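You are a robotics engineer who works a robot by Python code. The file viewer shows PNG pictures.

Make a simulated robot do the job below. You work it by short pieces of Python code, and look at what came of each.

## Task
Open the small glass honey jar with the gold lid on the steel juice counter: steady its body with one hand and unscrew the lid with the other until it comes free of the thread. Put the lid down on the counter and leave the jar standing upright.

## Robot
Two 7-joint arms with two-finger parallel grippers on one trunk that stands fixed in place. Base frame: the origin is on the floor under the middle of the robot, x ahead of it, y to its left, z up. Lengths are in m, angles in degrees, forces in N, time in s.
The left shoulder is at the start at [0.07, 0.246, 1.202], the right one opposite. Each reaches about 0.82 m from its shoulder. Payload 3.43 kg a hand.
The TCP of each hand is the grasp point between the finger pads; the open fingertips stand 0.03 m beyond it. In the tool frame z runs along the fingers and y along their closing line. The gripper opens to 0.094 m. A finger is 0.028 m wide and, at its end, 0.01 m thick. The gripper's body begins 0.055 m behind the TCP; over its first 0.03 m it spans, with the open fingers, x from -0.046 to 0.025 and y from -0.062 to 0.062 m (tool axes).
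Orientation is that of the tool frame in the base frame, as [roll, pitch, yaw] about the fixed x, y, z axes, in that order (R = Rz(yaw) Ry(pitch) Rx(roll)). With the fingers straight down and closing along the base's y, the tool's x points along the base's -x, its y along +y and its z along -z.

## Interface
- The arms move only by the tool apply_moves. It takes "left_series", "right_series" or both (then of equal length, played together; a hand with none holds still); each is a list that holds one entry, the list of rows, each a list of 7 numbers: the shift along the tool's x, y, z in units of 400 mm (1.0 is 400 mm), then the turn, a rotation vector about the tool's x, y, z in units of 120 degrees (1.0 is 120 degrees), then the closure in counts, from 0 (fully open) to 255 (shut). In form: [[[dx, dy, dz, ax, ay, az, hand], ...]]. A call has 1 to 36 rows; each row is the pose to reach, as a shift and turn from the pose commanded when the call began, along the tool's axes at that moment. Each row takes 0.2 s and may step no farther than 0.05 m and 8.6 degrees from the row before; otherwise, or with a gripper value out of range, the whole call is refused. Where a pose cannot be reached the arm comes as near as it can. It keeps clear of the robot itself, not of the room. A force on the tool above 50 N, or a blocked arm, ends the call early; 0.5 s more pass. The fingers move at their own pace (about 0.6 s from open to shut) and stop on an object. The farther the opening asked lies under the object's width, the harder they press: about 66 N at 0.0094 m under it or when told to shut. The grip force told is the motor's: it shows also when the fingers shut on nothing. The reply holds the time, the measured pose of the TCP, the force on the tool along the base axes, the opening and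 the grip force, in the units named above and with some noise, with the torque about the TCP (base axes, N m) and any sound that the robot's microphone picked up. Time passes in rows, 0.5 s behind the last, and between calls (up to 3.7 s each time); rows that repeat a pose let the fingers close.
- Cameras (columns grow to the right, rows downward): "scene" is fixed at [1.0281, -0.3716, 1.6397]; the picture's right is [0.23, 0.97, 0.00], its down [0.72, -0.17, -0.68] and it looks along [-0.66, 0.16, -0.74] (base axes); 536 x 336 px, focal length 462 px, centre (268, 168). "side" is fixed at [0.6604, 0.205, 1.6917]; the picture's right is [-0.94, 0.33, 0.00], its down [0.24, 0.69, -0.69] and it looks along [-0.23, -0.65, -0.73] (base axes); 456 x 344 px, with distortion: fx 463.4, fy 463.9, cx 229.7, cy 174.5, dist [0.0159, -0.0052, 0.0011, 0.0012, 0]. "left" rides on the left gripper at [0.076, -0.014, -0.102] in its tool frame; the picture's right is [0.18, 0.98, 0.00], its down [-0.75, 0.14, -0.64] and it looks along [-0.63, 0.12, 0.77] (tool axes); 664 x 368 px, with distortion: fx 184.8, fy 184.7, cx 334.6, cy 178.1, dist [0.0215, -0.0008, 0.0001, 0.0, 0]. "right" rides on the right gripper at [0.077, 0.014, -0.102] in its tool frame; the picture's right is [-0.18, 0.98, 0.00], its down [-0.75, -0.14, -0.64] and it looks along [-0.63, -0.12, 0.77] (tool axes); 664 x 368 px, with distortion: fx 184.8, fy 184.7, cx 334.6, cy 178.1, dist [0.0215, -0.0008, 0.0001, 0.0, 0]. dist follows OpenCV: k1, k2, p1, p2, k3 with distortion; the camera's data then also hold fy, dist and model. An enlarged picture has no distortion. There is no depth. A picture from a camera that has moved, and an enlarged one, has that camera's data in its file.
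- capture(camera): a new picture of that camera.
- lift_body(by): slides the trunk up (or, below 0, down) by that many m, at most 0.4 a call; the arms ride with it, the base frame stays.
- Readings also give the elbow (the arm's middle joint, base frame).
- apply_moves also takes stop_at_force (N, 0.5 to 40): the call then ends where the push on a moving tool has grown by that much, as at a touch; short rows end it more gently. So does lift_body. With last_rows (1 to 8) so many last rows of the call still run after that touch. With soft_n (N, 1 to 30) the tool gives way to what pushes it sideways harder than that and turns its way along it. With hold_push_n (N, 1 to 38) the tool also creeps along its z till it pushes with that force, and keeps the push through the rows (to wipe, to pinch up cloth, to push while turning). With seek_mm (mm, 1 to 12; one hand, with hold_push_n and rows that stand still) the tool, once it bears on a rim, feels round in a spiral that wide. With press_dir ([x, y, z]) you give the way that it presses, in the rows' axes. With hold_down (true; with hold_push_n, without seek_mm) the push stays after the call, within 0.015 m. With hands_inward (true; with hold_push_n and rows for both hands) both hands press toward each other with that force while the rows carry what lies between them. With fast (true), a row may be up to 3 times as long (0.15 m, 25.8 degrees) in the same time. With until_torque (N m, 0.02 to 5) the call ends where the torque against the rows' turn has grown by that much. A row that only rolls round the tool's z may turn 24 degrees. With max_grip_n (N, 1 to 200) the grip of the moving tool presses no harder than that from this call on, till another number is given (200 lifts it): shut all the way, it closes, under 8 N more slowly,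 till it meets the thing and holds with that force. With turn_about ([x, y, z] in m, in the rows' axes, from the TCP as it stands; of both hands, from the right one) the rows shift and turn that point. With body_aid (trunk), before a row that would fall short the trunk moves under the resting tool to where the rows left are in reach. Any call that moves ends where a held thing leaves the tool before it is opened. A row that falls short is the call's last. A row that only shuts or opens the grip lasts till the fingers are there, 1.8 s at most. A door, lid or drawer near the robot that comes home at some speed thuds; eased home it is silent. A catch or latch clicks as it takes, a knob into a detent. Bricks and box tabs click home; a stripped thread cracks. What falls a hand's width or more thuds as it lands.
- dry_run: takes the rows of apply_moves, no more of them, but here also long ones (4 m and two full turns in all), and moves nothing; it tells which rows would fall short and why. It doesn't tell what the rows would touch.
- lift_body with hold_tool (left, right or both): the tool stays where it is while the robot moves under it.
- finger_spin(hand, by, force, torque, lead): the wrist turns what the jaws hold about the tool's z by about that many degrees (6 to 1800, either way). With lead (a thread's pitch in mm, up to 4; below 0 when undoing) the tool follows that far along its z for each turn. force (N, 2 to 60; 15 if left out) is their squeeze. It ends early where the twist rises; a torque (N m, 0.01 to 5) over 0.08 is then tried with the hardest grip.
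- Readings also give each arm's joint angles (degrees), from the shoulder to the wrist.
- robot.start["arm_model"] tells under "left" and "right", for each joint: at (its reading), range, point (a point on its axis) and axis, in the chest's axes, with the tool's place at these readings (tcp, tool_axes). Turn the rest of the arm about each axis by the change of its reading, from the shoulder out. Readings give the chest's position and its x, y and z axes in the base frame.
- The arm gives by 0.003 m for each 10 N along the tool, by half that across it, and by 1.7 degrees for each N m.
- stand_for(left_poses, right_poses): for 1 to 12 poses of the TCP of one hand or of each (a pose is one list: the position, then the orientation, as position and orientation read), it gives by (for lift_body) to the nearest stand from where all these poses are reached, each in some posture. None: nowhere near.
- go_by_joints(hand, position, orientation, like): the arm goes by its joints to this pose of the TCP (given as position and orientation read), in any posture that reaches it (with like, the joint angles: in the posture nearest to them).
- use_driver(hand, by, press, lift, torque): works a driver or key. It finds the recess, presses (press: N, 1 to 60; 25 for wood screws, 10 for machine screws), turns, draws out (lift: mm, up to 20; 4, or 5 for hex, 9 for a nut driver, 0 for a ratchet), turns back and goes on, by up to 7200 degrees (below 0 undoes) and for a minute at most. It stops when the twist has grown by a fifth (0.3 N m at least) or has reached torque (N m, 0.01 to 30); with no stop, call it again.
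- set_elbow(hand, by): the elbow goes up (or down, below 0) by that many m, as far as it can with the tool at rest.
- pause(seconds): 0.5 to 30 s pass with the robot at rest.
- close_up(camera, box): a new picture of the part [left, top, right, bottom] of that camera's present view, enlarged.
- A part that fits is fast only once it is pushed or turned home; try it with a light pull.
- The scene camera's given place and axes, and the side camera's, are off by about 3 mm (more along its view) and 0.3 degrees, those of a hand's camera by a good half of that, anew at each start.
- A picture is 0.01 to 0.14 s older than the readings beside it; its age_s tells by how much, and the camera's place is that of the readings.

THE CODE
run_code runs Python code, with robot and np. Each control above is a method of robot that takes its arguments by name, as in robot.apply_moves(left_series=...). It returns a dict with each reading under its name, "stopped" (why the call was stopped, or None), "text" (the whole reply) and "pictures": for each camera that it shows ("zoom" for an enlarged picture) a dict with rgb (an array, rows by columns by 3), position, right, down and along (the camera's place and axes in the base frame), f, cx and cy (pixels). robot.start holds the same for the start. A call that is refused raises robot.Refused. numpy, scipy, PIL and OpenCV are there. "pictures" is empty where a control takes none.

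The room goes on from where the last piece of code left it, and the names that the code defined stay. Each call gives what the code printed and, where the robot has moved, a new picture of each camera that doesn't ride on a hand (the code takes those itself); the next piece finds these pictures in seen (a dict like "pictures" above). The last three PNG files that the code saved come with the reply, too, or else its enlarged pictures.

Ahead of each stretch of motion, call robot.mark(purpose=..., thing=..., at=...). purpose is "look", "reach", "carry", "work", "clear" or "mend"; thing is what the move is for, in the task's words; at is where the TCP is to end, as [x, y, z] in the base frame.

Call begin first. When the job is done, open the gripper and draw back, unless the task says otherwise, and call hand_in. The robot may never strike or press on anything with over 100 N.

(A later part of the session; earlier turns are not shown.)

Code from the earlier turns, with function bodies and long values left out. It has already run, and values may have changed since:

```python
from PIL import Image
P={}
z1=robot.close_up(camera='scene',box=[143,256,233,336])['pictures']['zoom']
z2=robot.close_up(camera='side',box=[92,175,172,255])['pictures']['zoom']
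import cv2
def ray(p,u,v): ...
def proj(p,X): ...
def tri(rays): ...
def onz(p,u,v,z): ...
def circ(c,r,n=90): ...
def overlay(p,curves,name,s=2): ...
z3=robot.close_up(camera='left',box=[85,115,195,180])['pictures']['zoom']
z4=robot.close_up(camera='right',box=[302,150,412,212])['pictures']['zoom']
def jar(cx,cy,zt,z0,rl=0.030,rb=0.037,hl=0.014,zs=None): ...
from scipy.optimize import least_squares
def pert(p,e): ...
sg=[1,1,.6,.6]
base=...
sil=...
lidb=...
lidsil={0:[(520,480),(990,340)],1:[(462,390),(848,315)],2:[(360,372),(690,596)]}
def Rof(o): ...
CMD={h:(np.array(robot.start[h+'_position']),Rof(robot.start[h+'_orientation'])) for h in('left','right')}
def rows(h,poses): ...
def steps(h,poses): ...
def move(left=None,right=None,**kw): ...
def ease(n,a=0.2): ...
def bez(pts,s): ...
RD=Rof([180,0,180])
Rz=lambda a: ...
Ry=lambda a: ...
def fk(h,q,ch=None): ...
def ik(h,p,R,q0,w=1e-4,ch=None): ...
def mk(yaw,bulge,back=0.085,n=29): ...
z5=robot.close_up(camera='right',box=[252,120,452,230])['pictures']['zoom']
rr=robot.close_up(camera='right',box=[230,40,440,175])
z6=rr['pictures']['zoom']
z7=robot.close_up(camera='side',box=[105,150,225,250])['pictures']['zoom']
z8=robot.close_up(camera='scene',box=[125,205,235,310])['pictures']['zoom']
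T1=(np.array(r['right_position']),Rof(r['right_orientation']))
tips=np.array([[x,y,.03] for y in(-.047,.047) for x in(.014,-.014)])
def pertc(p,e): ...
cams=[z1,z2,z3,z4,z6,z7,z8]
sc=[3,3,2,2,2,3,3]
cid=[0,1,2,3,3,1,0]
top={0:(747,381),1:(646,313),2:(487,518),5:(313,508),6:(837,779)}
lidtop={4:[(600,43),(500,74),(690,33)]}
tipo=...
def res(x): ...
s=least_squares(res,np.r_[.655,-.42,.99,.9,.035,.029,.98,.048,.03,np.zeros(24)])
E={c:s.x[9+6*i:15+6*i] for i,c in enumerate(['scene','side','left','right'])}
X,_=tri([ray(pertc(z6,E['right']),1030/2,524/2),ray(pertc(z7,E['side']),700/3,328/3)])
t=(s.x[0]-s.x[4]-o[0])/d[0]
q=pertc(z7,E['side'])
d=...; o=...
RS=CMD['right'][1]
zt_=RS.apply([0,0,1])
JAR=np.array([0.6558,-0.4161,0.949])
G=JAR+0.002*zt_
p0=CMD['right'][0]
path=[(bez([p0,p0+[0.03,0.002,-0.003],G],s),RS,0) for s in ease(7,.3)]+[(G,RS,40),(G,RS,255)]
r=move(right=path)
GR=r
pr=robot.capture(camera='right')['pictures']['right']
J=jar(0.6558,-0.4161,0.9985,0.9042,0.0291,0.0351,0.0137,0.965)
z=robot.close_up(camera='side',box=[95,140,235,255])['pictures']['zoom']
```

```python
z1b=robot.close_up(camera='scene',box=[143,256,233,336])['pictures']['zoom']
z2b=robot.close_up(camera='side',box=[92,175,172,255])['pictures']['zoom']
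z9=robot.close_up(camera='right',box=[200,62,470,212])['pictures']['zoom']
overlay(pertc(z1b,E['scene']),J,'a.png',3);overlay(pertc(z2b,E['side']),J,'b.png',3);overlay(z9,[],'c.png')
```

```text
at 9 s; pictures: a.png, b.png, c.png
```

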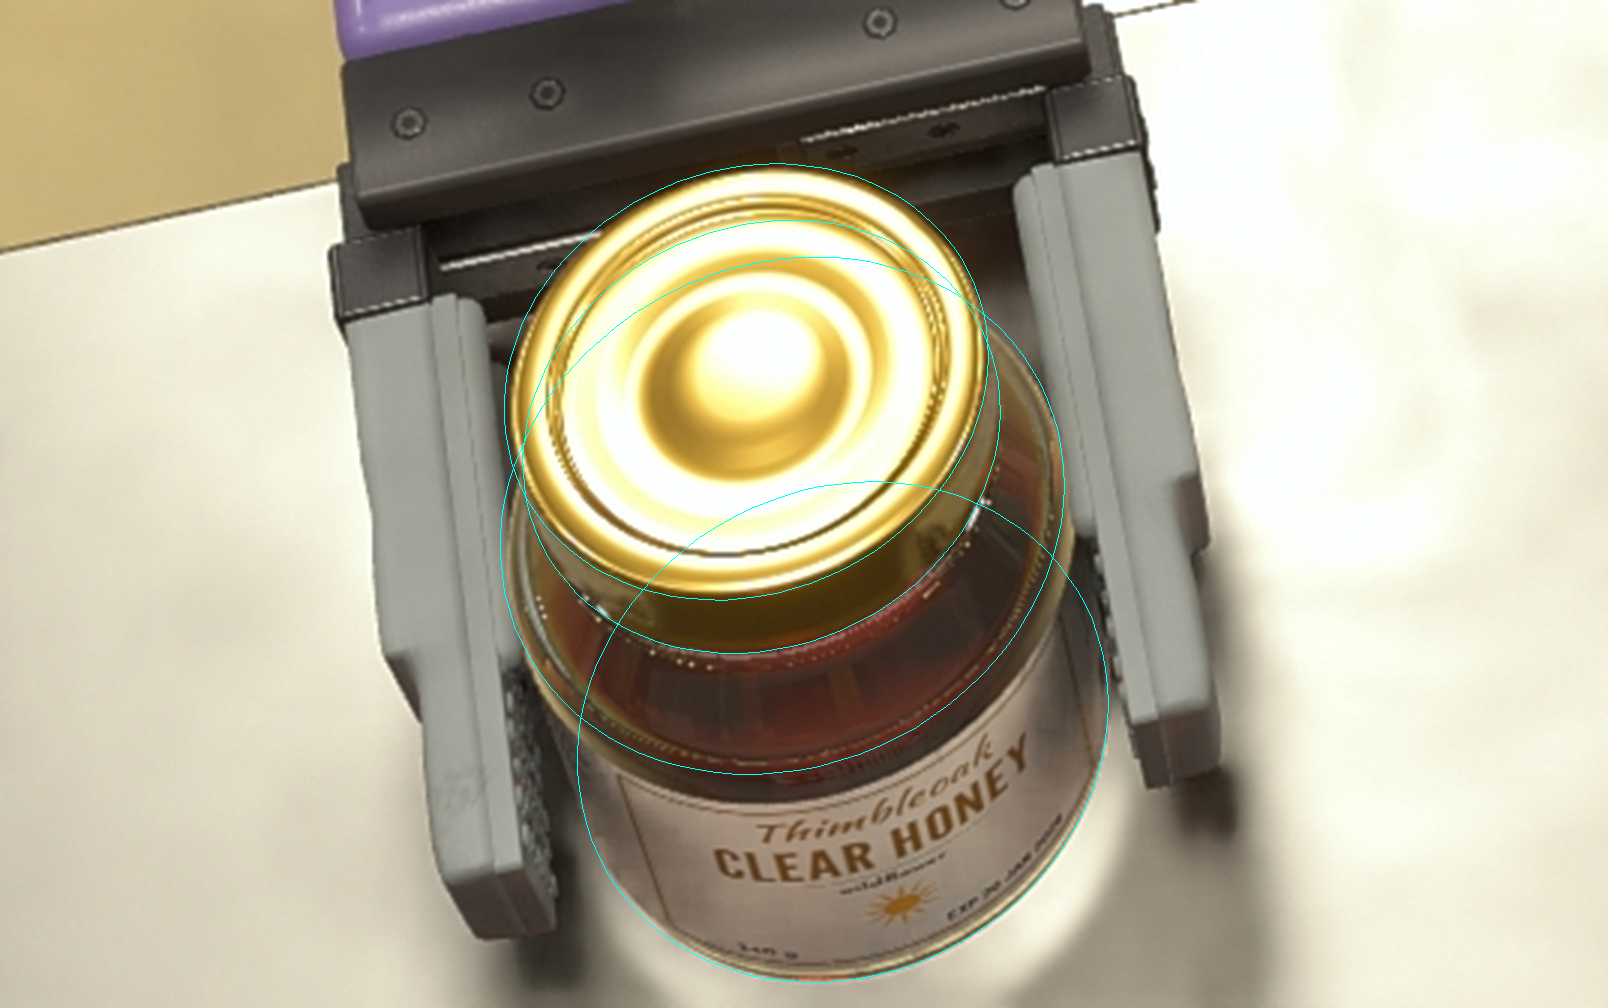

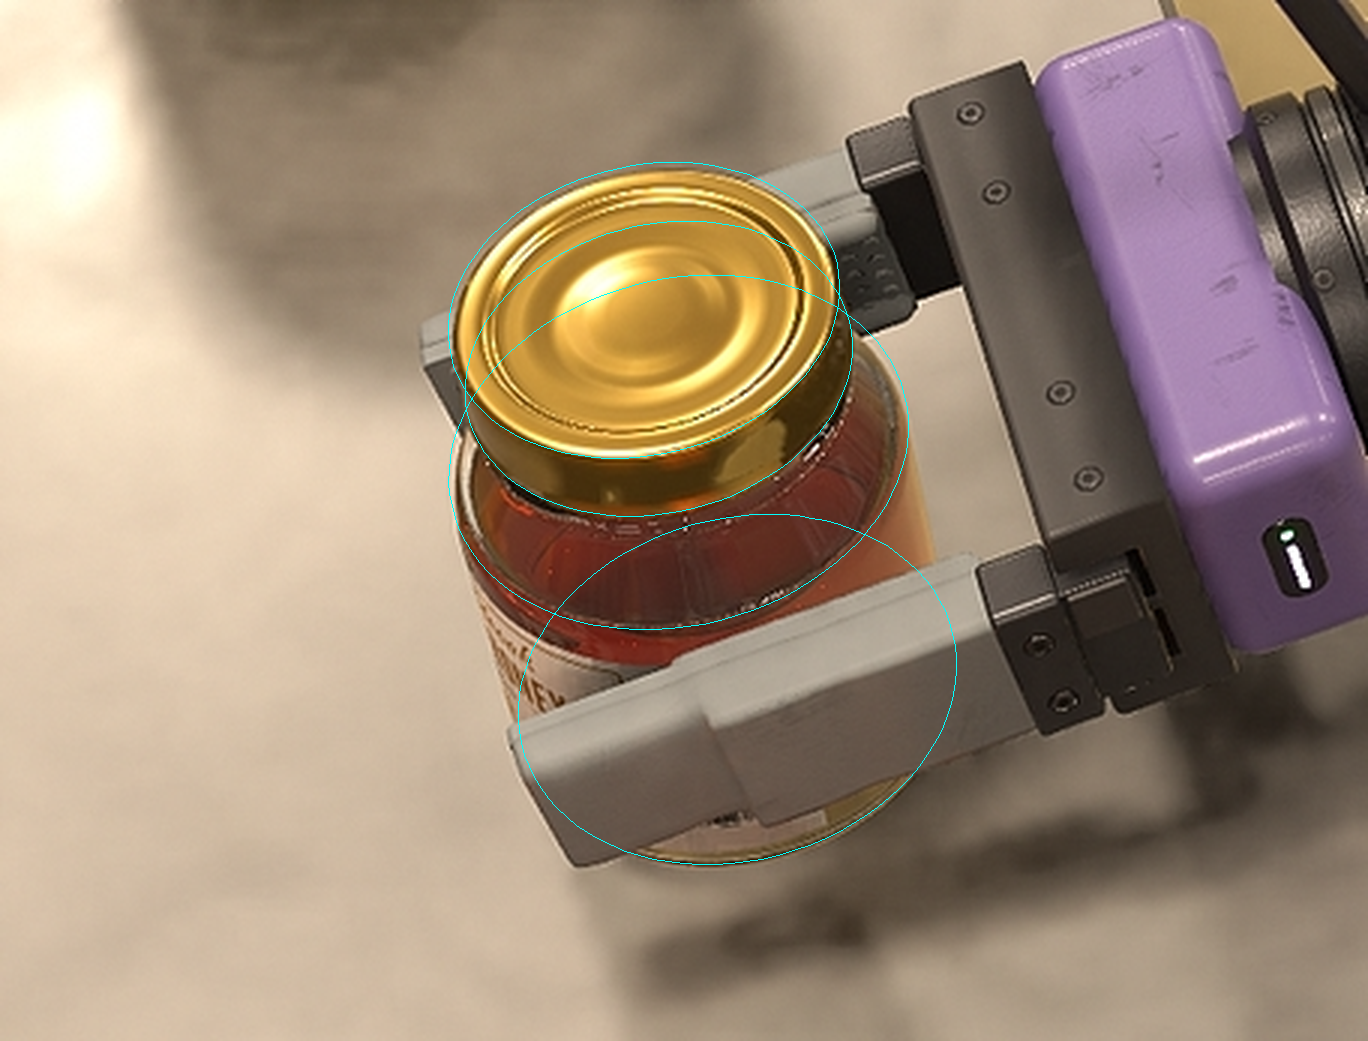

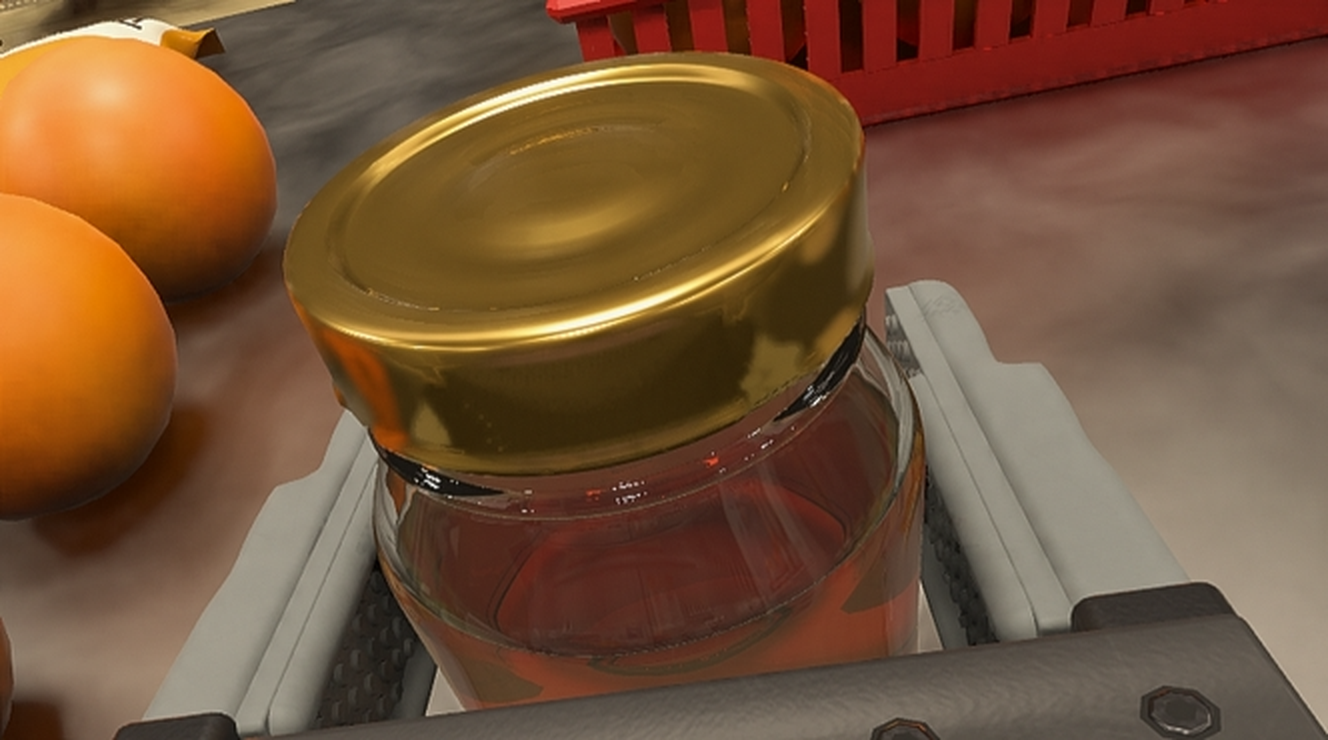

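```python
Q={c:pertc(P[c],E[c]) for c in P}
ORG,_=tri([ray(Q['scene'],288,285),ray(Q['side'],149,287)]);print(ORG,_)
print('rim',tri([ray(Q['scene'],430,232),ray(Q['right'],1104/2,378/2)]))
LIDOFF=np.array([0.6558,-0.4161,0.9985])-np.array(GR['right_position'])
W=np.array([0.562,-0.10,G[2]+0.03])
n=18
CARRY=[G,G+[0,0,0.04],[0.53,-0.42,W[2]],[0.54,-0.33,W[2]],[0.555,-0.2,W[2]],W]
pr_=[(bez(CARRY,s),RS,255) for s in ease(n,.3)]
HP2=np.array([[x,y,z] for x in(-.014,.014) for y in(-.053,.053) for z in np.linspace(.03,-.1,14)])
print('clear orange',min(np.linalg.norm((p+RS.apply(HP2))[:,:2]-ORG[:2],axis=1).min() for p,_,_ in pr_)-0.04,min(np.linalg.norm(p[:2]-ORG[:2]) for p,_,_ in pr_)-0.075,steps('right',pr_))
LG=W+LIDOFF+[0,0,0.0175];LP=LG+[0,0,0.035]
l0=CMD['left'][0]
for y0 in(0,-20,-40):
    q,e=ik('left',LG,Rz(y0)*RD,np.array(GR['left_joint angles']));print(q.round(),e)
    pl_=[(bez([l0,l0+[0.07,-0.05,0],LP+[0,0,0.09],LP],s),Rz(y0*s)*RD,35*s) for s in ease(n,.3)]
    ex=[(LG,Rz(y0+a)*RD,35) for a in range(0,511,30)]
    print(y0,steps('left',pl_),robot.dry_run(left_series=rows('left',pl_+ex),right_series=rows('right',pr_+[pr_[-1]]*len(ex)))['text'])
```

```text
[ 0.66069664 -0.25021075  0.93692598] [np.float64(0.0002723301296982613), np.float64(0.00027233012969807123)]
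rim (array([ 0.66015439, -0.00822866,  1.00803289]), [np.float64(0.0015752995743245606), np.float64(0.001575299574324496)])
clear orange 0.03479246660741075 0.03436159826724208 (np.float64(0.041806550442484255), np.float64(0.0))
[ 106.  -14.   65.   44.   92.   99. -158.] 0.0001241972010404827
0 (np.float64(0.01939591269407335), np.float64(1.4033418597069752e-14)) every row is in reach
[ 107.  -11.   67.   50.   90.   96. -172.] 0.04480363200700421
Traceback (most recent call last):
  File "code14", line 18, in <module>
    print(y0,steps('left',pl_),robot.dry_run(left_series=rows('left',pl_+ex),right_series=rows('right',pr_+[pr_[-1]]*len(ex)))['text'])
                               ~~~~~~~~~~~~~^^^^^^^^^^^^^^^^^^^^^^^^^^^^^^^^^^^^^^^^^^^^^^^^^^^^^^^^^^^^^^^^^^^^^^^^^^^^^^^^^^
Refused: -3.5833333333333335 is not a number from -3.33333 to 3.33333
at 9 s; pictures: scene, side
```

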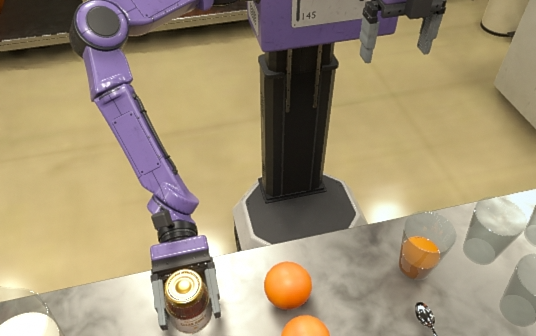

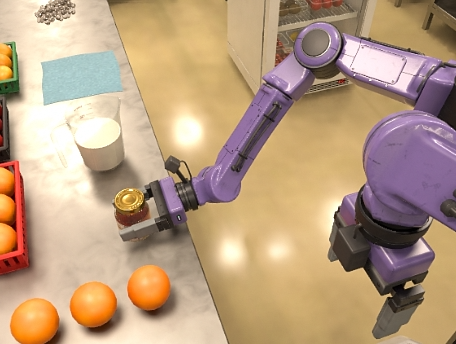

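```python
def rows(h,poses):
    p0,R0=CMD[h];out=[];prev=np.zeros(3)
    for p,R,g in poses:
        d=R0.inv().apply(np.array(p)-p0)/0.4
        rv=(R0.inv()*R).as_rotvec();n=np.linalg.norm(rv);m=np.linalg.norm(prev)
        if n>1e-6:
            c=[rv*(1+k*2*np.pi/n) for k in(-1,0,1)];rv=min(c,key=lambda v:np.linalg.norm(v-prev))
        elif m>np.pi: rv=prev/m*2*np.pi
        prev=rv
        out.append([float(v) for v in d]+[float(v) for v in np.degrees(rv)/120]+[int(round(g))])
    return [out]
n=20
pr_=[(bez(CARRY,s),RS,255) for s in ease(n,.35)]
pl_=[(bez([l0,l0+[0.07,-0.05,0],LP+[0,0,0.09],LP],s),RD,35*s) for s in ease(n,.35)]
robot.mark(purpose='carry',thing='honey jar, into reach of the other hand',at=W.tolist())
r=move(left=pl_,right=pr_)
def jarnow(r):
    c=np.array(r['right_position'])+LIDOFF
    return c,jar(c[0],c[1],c[2],c[2]-0.0943,0.0291,0.0351,0.0137,c[2]-0.0335)
c,J=jarnow(r);print(c)
za=robot.close_up(camera='right',box=[200,62,470,212])['pictures']['zoom'];overlay(za,[],'a.png')
zb=robot.close_up(camera='left',box=[240,70,440,180])['pictures']['zoom'];overlay(zb,J,'b.png')
u,v=proj(P['scene'],c)[0]
zc_=robot.close_up(camera='scene',box=[int(u-70),int(v-55),int(u+70),int(v+50)])['pictures']['zoom'];overlay(pertc(zc_,E['scene']),J,'c.png',3)
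```

```text
t: 14.4
left_position: [0.5586, -0.1015, 1.0817]
left_orientation: [-180.0, -0.1, -179.9]
left_wrist_force: [-0.6, 0.7, -0.4]
left_torque: [0.01, 0.01, -0.05]
left_width: 0.0808
left_gripper_force: 0.0
left_joint angles: [109.5, -14.6, 65.6, 42.5, 92.0, 103.4, -160.6]
left_elbow: [0.3301, 0.1444, 1.2831]
right_position: [0.5639, -0.1004, 0.9765]
right_orientation: [-179.3, -81.9, -0.8]
right_wrist_force: [-0.2, -0.2, -5.4]
right_torque: [-0.02, -0.01, -0.06]
right_width: 0.0732
right_gripper_force: 65.8
right_joint angles: [92.0, 31.0, 53.3, 114.2, -40.4, 99.9, 91.7]
right_elbow: [0.3319, -0.3758, 1.1959]
left joints allow a turn about the tool's z of: [10.0, -330.0]
right joints allow a turn about the tool's z of: [130.0, -180.0]
trunk travel left (down, up): [-0.782, 0.058]
chest position: [-0.0003, 0.0001, 1.2014]
chest axes: [[1.0, 0.0, -0.0007], [0.0, 1.0, 0.0003], [0.0007, -0.0003, 1.0]]
[ 0.5617 -0.1005  1.0268]
at 14 s; pictures: scene, side, a.png, b.png, c.png
```

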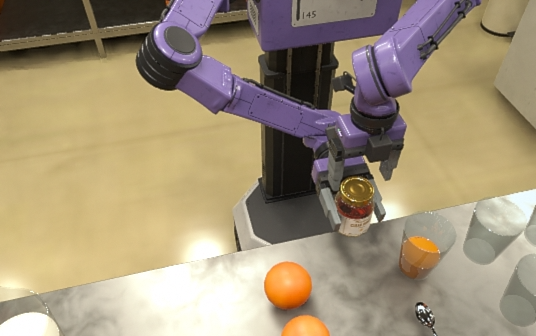

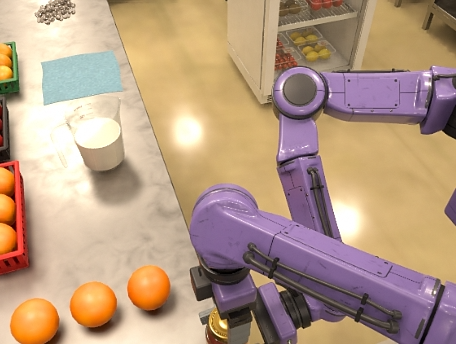

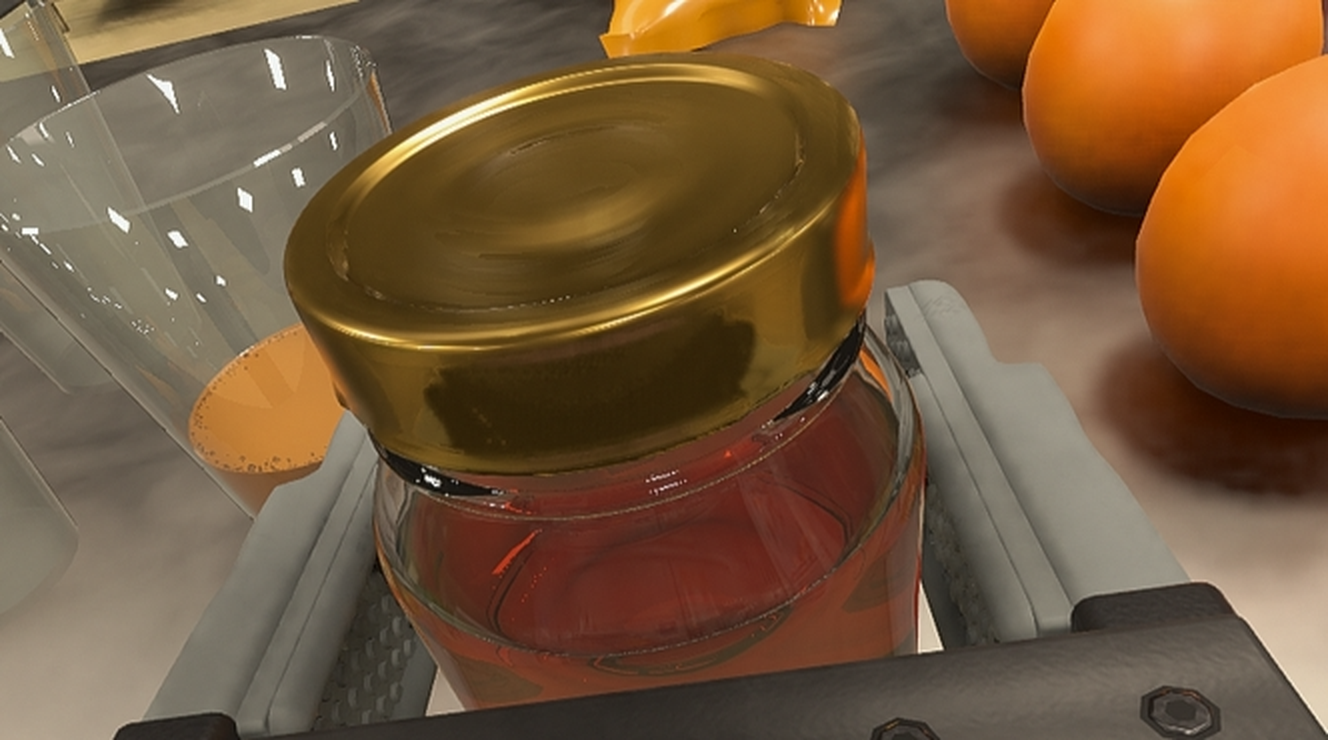

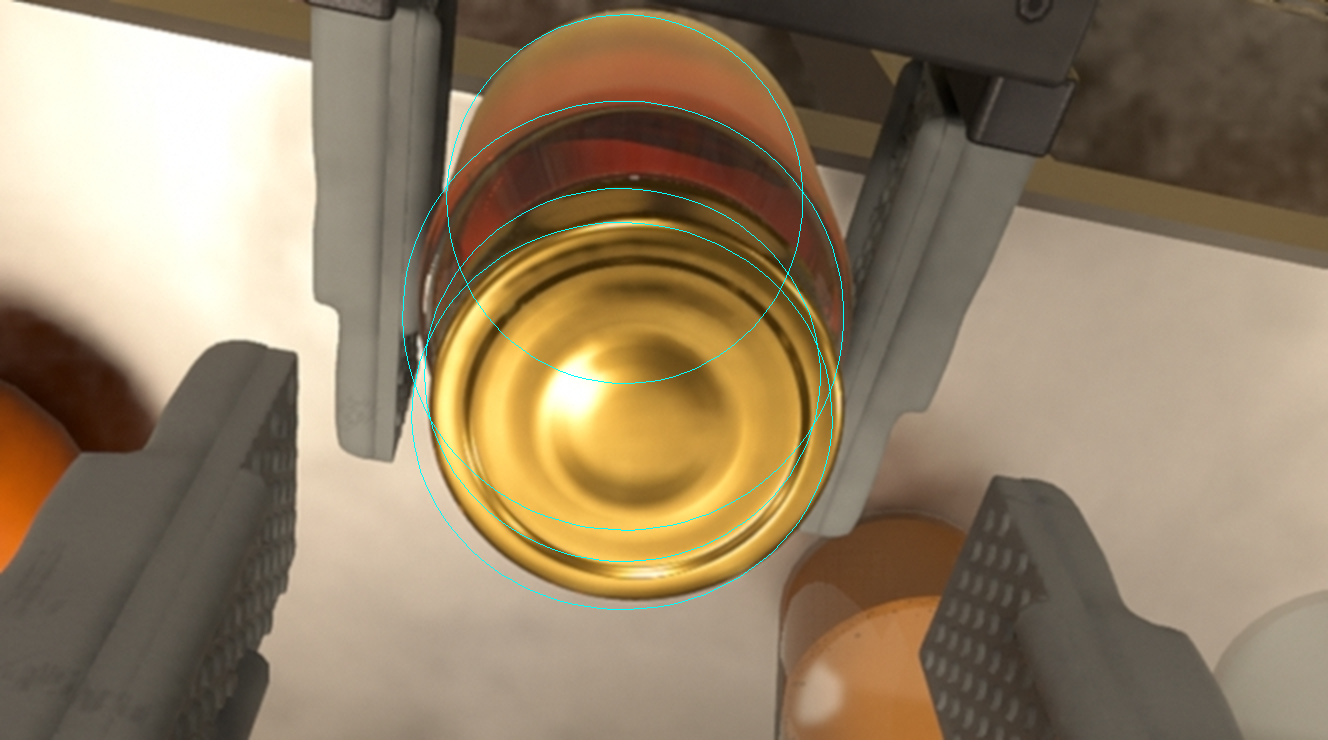

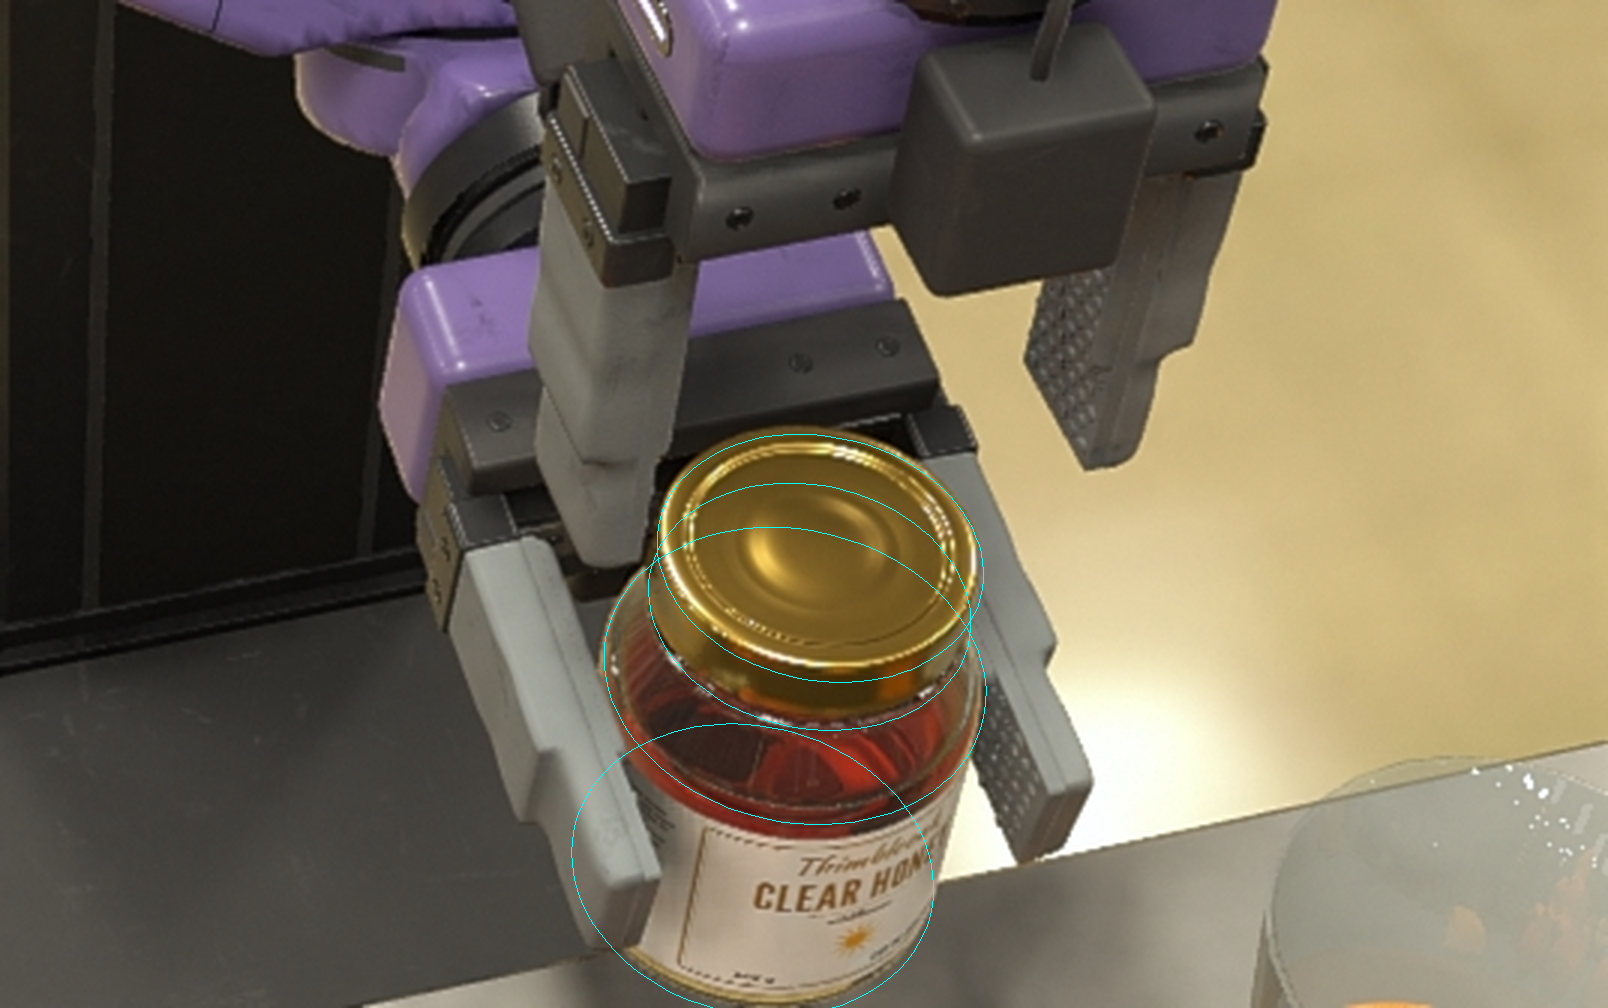

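```python
TL=(np.array(r['left_position']),Rof(r['left_orientation']));hw=r['left_width']/2+0.0009
tp=TL[0]+TL[1].apply([[a,y,.03] for y in(-hw,hw) for a in(.0137,-.0137)])
def res(x):
    C=x[:3];r_=list((C-c)/0.002)
    r_+=list(x[3:6]/0.002)+list(x[6:9]/np.radians(.2))+list((x[9:12]-E['scene'][:3])/0.002)+list((x[12:15]-E['scene'][3:])/np.radians(.15))
    ql=pertc(zb,x[3:9]);qs=pertc(zc_,x[9:15])
    for q,s_,ob,ctr in((ql,2,{0:(297,352),1:(295,545),2:(995,477),3:(921,655)},None),(qs,3,{1:(637,562),2:(1024,360),3:(1087,470)},(820,546))):
        for k,(u,v) in ob.items():
            o,d=ray(q,u/s_,v/s_);r_+=list(np.cross(tp[k]-o,d)/0.0006)
        if ctr: r_+=list((onz(q,ctr[0]/s_,ctr[1]/s_,C[2]-.001)[:2]-C[:2])/0.0005)
    for u,v in((432,420),(843,420),(640,600),(490,540),(790,540)):
        r_.append((np.linalg.norm(onz(ql,u/2,v/2,C[2]-.0012)[:2]-C[:2])-0.0288)/0.0004)
    for u,v in((635,177),(520,212),(750,217)):
        r_.append((np.linalg.norm(onz(ql,u/2,v/2,C[2]-.0137)[:2]-C[:2])-0.0293)/0.0006)
    return r_
s=least_squares(res,np.r_[c,np.zeros(6),E['scene']]);print(s.x[:3].round(4),c,s.cost,(s.x[3:6]*1000).round(1),np.degrees(s.x[6:9]).round(2))
CL=s.x[:3];EL=s.x[3:9];print('left meas-cmd',TL[0]-CMD['left'][0],'lid-left',CL-TL[0])
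```

```text
[ 0.559  -0.101   1.0284] [ 0.5617 -0.1005  1.0268] 8.664588045313645 [-2.  -0.5 -1.7] [ 0.03 -0.05 -0.14]
left meas-cmd [-0.0012     -0.0014      0.00017835] lid-left [ 0.00038296  0.00049391 -0.05328869]
at 14 s; pictures: none, as the robot has not moved
```

```python
p0=CMD['left'][0];LG=p0+[0.0005,0.0005,-0.036]
path=[(p0+(LG-p0)*s,RD,35+15*s) for s in ease(4,.4)]+[(LG,RD,80),(LG,RD,255)]
robot.mark(purpose='reach',thing='gold lid',at=LG.tolist())
r=move(left=path)
za=robot.close_up(camera='right',box=[170,42,490,222])['pictures']['zoom'];overlay(za,[],'a.png')
ex=[(LG+[0,0,0.003*a/360],Rz(a)*RD,255) for a in range(15,391,15)]
print(robot.dry_run(left_series=rows('left',ex))['text'])
```

```text
t: 16.6
left_position: [0.5585, -0.0997, 1.0451]
left_orientation: [-180.0, 0.0, 180.0]
left_wrist_force: [1.0, 0.4, -0.9]
left_mean force: [0.96, -0.65, 0.06]
left_torque: [0.0, -0.01, 0.0]
left_width: 0.0575
left_gripper_force: 65.7
left_joint angles: [106.1, -13.8, 65.3, 44.7, 91.1, 98.9, -157.4]
left_elbow: [0.3381, 0.1508, 1.2673]
right_position: [0.5611, -0.1007, 0.9783]
right_orientation: [-179.5, -82.0, -0.4]
right_wrist_force: [-1.7, -0.3, -3.2]
right_mean force: [-1.03, 0.27, -4.16]
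right_torque: [-0.03, -0.13, 0.02]
right_width: 0.0732
right_gripper_force: 66.1
right_joint angles: [92.0, 31.0, 53.2, 114.4, -40.7, 100.4, 91.6]
right_elbow: [0.3319, -0.3758, 1.1959]
left joints allow a turn about the tool's z of: [10.0, -330.0]
trunk travel left (down, up): [-0.782, 0.058]
chest position: [-0.0003, 0.0001, 1.2014]
chest axes: [[1.0, 0.0, -0.0007], [0.0, 1.0, 0.0003], [0.0007, -0.0003, 1.0]]
left hand would fall short: row 25, 26 (row 25: the arm would meet the robot's body; short by 0.0 m and 10.0 degrees; another posture of the arm reaches the last pose; with body_aid the robot looks for a place from which the rows are in reach)
at 17 s; pictures: scene, side, a.png
```

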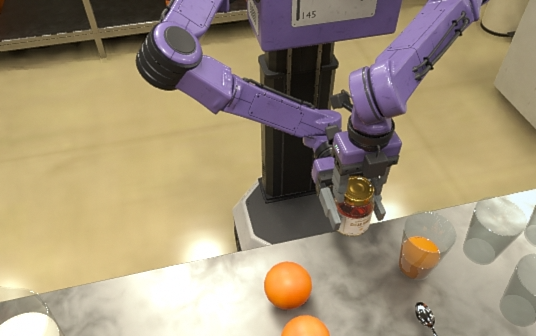

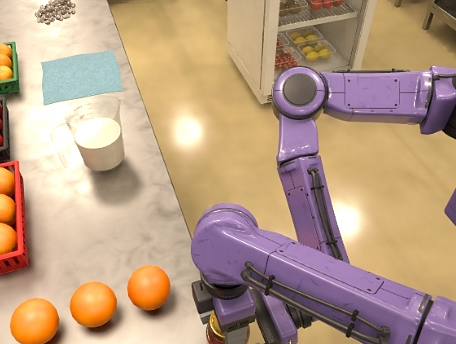

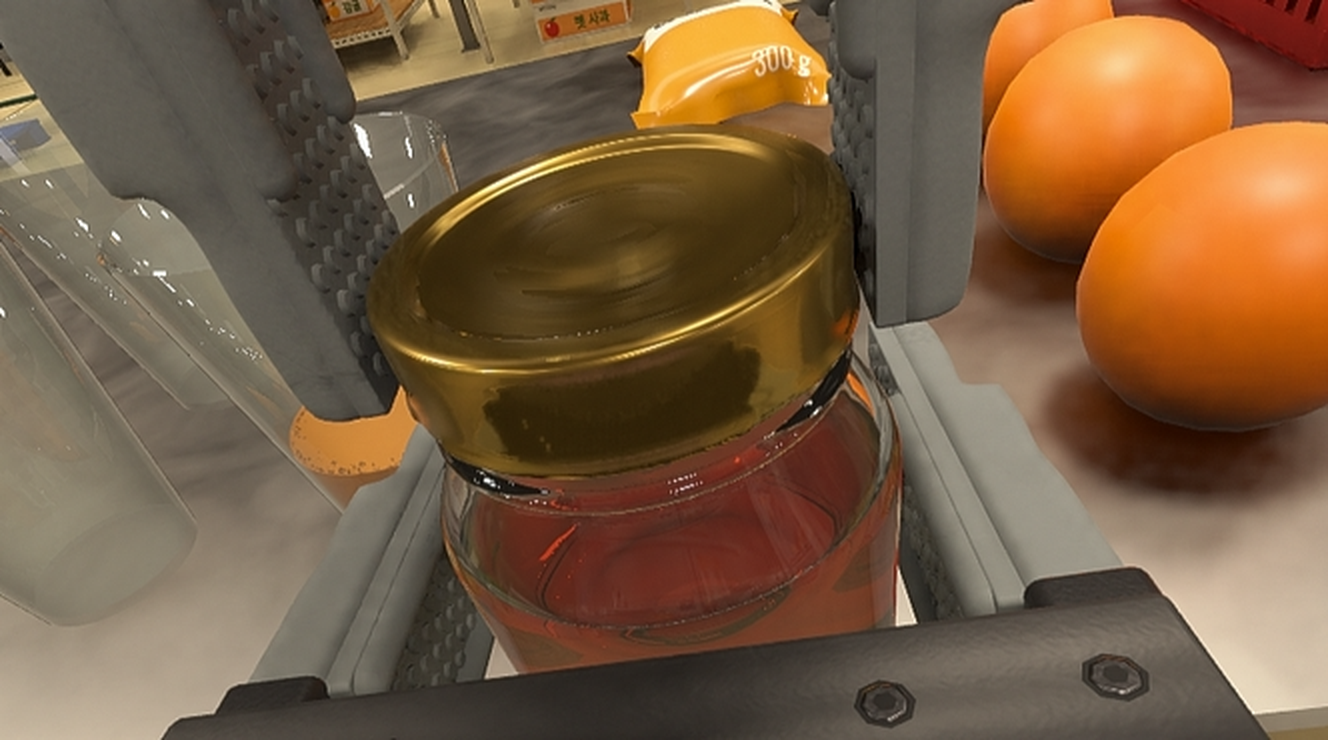

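```python
robot.mark(purpose='work',thing='gold lid: unscrew',at=(LG+[0,0,0.003]).tolist())
LEAD=0.0035
path=[(LG+[0,0,LEAD*a/360],Rz(a)*RD,255) for a in (2,6,12,20,28,36,44,52,60,68,76,84,90)]
r=move(left=path,until_torque=4.0)
def look():
    za=robot.close_up(camera='right',box=[170,42,490,222])['pictures']['zoom'];overlay(za,[],'a.png')
    zs=robot.close_up(camera='scene',box=[287,138,427,243])['pictures']['zoom'];overlay(zs,[],'b.png')
look()
```

```text
t: 19.8
left_position: [0.5606, -0.1007, 1.0453]
left_orientation: [179.9, 0.1, -90.0]
left_wrist_force: [-1.1, 3.4, 0.9]
left_torque: [0.08, 0.18, -0.07]
left_width: 0.0575
left_gripper_force: 66.1
left_joint angles: [106.4, -14.0, 64.6, 44.7, 91.8, 98.8, -67.4]
left_elbow: [0.337, 0.15, 1.2651]
right_position: [0.5631, -0.1009, 0.9781]
right_orientation: [-176.0, -82.0, -4.7]
right_wrist_force: [2.9, -4.0, -6.1]
right_torque: [0.2, 0.01, 0.08]
right_width: 0.0732
right_gripper_force: 66.3
right_joint angles: [91.7, 30.6, 53.5, 113.9, -40.3, 101.1, 91.7]
right_elbow: [0.3309, -0.3746, 1.1939]
left joints allow a turn about the tool's z of: [100.0, -240.0]
trunk travel left (down, up): [-0.782, 0.058]
chest position: [0.0002, -0.001, 1.2011]
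chest axes: [[1.0, 0.0, -0.0006], [0.0, 1.0, 0.0002], [0.0006, -0.0002, 1.0]]
at 20 s; pictures: scene, side, a.png, b.png
```

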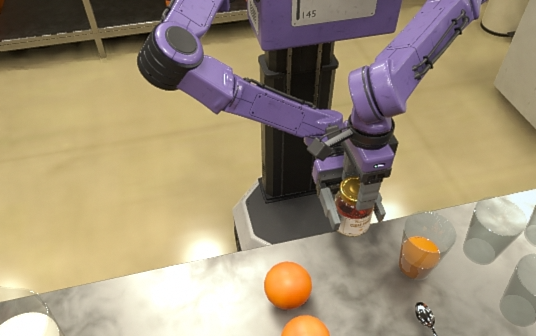

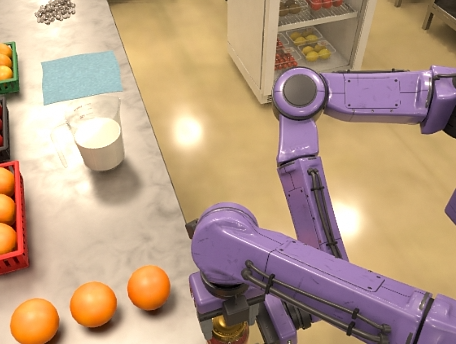

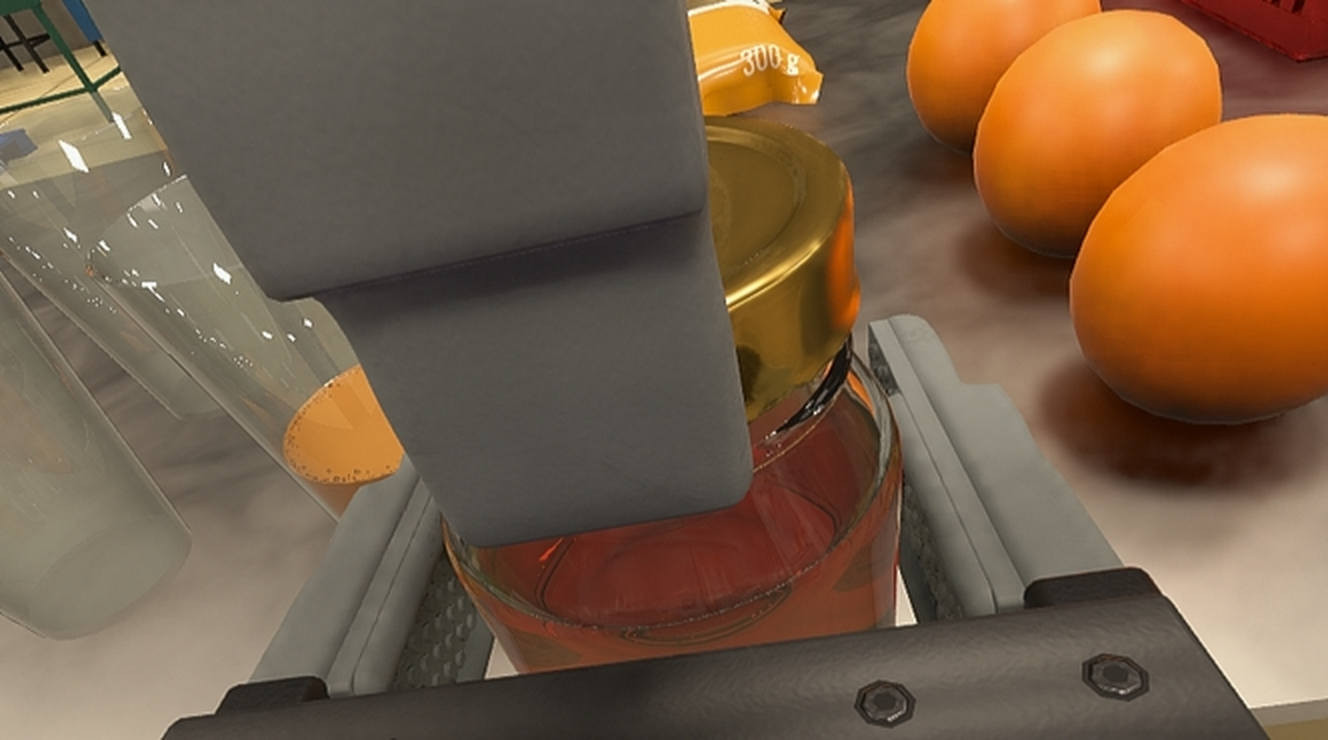

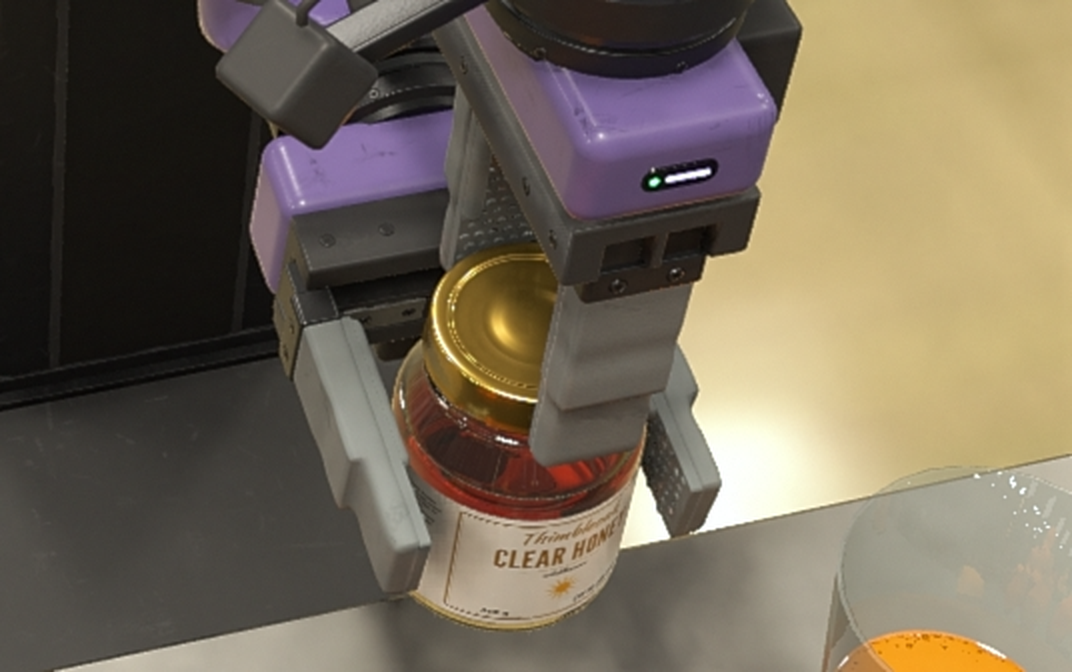

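```python
ecc=np.array([-0.001,0,0])
def lp(a,up=0): return LG+ecc-Rz(a).apply(ecc)+[0,0,LEAD*a/360+up]
A=np.linspace(90,325,29)[1:]
path=[(lp(a,0.002*max(0,(a-285)/40)),Rz(a)*RD,255) for a in A]
r=move(left=path,until_torque=1.5)
look()
```

```text
t: 25.9
left_position: [0.5595, -0.1006, 1.0507]
left_orientation: [-179.9, 0.0, 144.9]
left_wrist_force: [0.9, 0.6, 0.4]
left_torque: [0.0, 0.02, 0.0]
left_width: 0.0575
left_gripper_force: 66.6
left_joint angles: [107.9, -14.6, 62.3, 44.5, 95.5, 98.0, 167.1]
left_elbow: [0.3338, 0.1506, 1.2742]
right_position: [0.5617, -0.0996, 0.978]
right_orientation: [-178.8, -82.0, -1.5]
right_wrist_force: [-1.2, 0.8, -4.6]
right_torque: [0.0, -0.03, 0.03]
right_width: 0.0732
right_gripper_force: 66.0
right_joint angles: [91.9, 30.7, 53.3, 114.2, -40.5, 100.8, 91.5]
right_elbow: [0.3302, -0.374, 1.1933]
left joints allow a turn about the tool's z of: [340.0, 0.0]
trunk travel left (down, up): [-0.782, 0.058]
chest position: [0.0016, -0.0, 1.2016]
chest axes: [[1.0, 0.0, -0.0007], [0.0, 1.0, 0.0003], [0.0007, -0.0003, 1.0]]
at 26 s; pictures: scene, side, a.png, b.png
```

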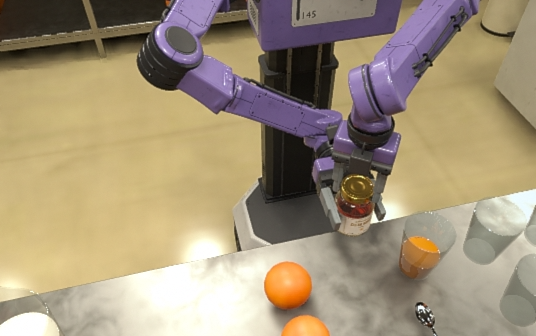

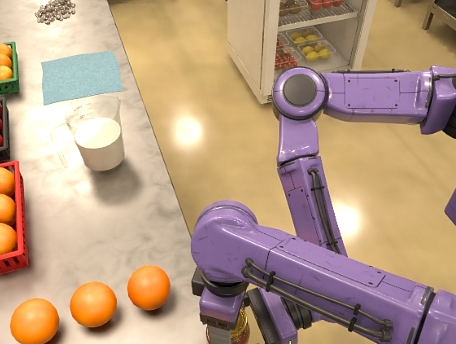

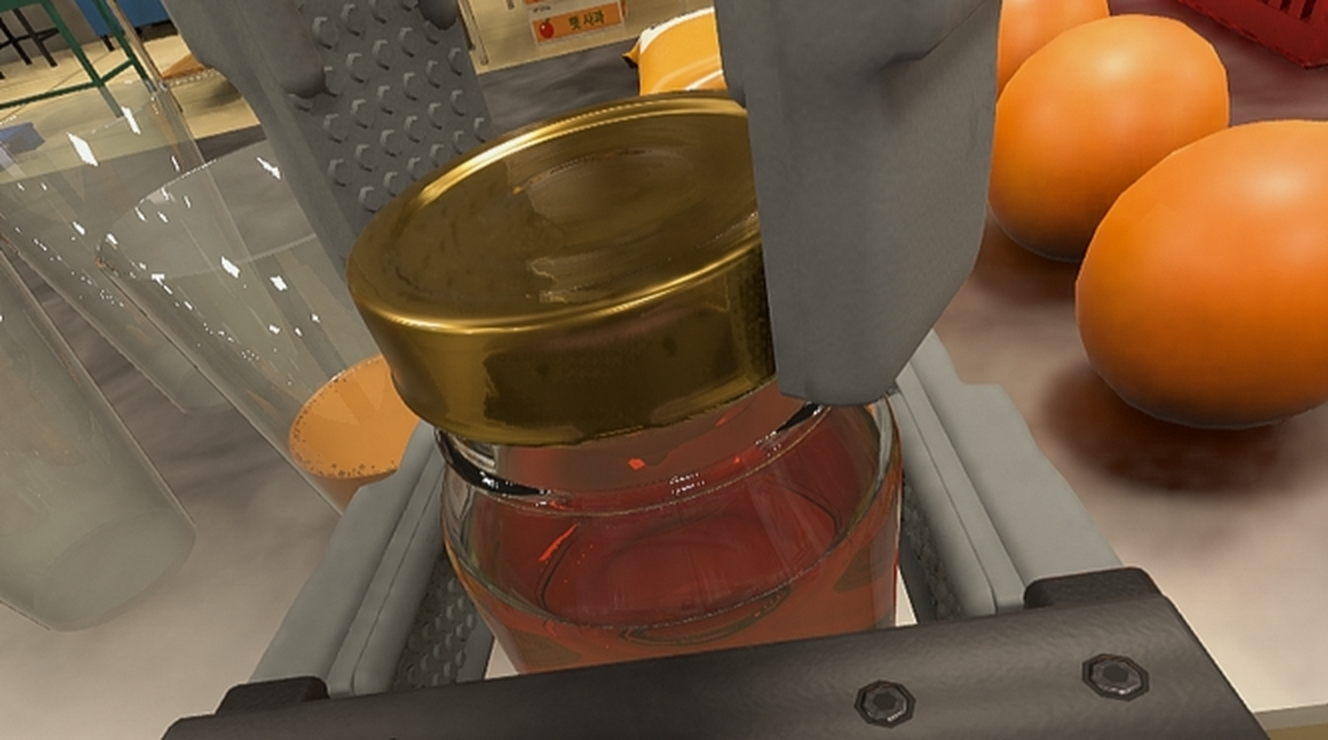

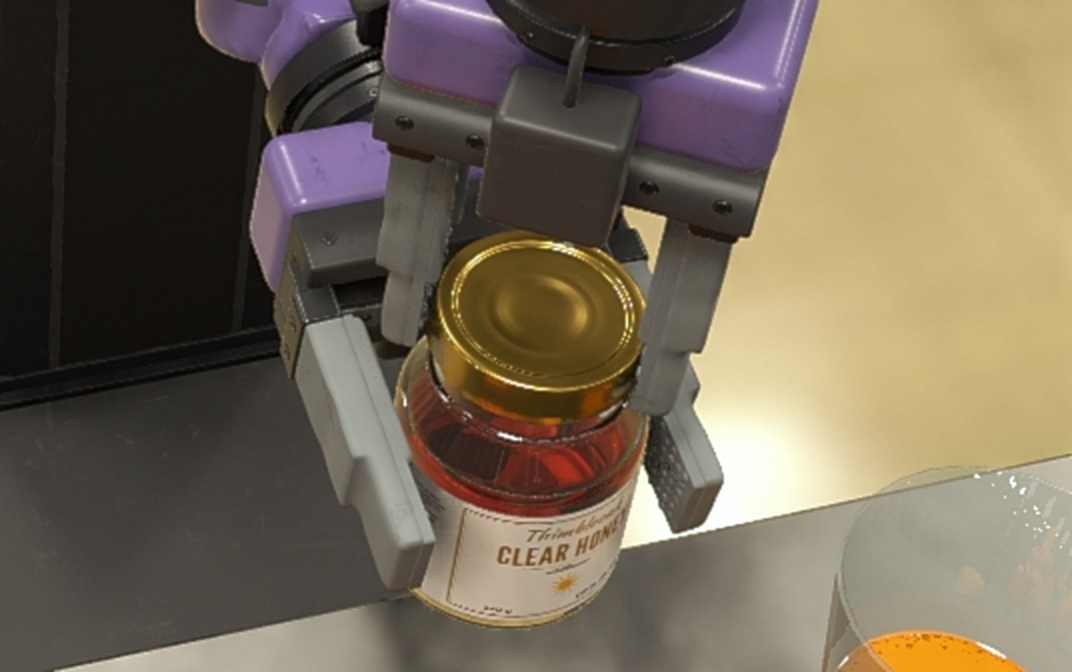

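```python
p0,RL=CMD['left']
robot.mark(purpose='carry',thing='gold lid, off the jar',at=(p0+[0,0,0.025]).tolist())
r=move(left=[(p0+[0,0,d],RL,255) for d in(0.004,0.009,0.014,0.0195,0.025)],stop_at_force=6)
za=robot.close_up(camera='right',box=[150,12,510,222])['pictures']['zoom'];overlay(za,[],'a.png')
pl=robot.capture(camera='left')['pictures']['left']
ZC=0.903
spots=[circ([x,y,ZC],0.029) for x,y in((0.6,-0.11),(0.61,0.38),(0.61,0.46))]
overlay(pl,spots,'b.png')
def topview(p,xr=(0.5,0.95),yr=(-0.35,0.75),z=0.903,k=1100):
    xs=np.arange(xr[1],xr[0],-1/k);ys=np.arange(yr[1],yr[0],-1/k)
    X,Y=np.meshgrid(xs,ys,indexing='ij');uv=proj(p,np.stack([X.ravel(),Y.ravel(),0*X.ravel()+z],1)).astype(np.float32)-.5
    im=cv2.remap(p['rgb'],uv[:,0].reshape(X.shape),uv[:,1].reshape(X.shape),cv2.INTER_CUBIC)
    for y in np.arange(np.ceil(yr[0]*10)/10,yr[1],.1):cv2.putText(im,'|%.1f'%y,(int((yr[1]-y)*k),im.shape[0]-8),0,.5,(0,255,255),1)
    return im
Image.fromarray(np.vstack([topview(P['left']),topview(pl)])).save('c.png')
```

```text
t: 27.4
left_position: [0.5591, -0.1013, 1.0762]
left_orientation: [-179.9, -0.1, 144.9]
left_wrist_force: [-0.3, 1.0, 0.2]
left_torque: [0.03, 0.03, -0.03]
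left_width: 0.0575
left_gripper_force: 65.6
left_joint angles: [110.2, -15.0, 62.8, 43.0, 95.8, 101.3, 164.8]
left_elbow: [0.3321, 0.1476, 1.2831]
right_position: [0.5618, -0.0996, 0.9779]
right_orientation: [-178.9, -82.0, -1.4]
right_wrist_force: [-0.1, -0.1, -4.7]
right_torque: [0.0, 0.01, 0.01]
right_width: 0.0732
right_gripper_force: 65.5
right_joint angles: [91.9, 30.7, 53.4, 114.1, -40.4, 100.8, 91.5]
right_elbow: [0.3302, -0.374, 1.1933]
left joints allow a turn about the tool's z of: [330.0, 0.0]
trunk travel left (down, up): [-0.782, 0.058]
chest position: [0.0015, 0.0001, 1.2016]
chest axes: [[1.0, 0.0, -0.0006], [0.0, 1.0, 0.0002], [0.0006, -0.0002, 1.0]]
at 27 s; pictures: scene, side, a.png, b.png, c.png
```

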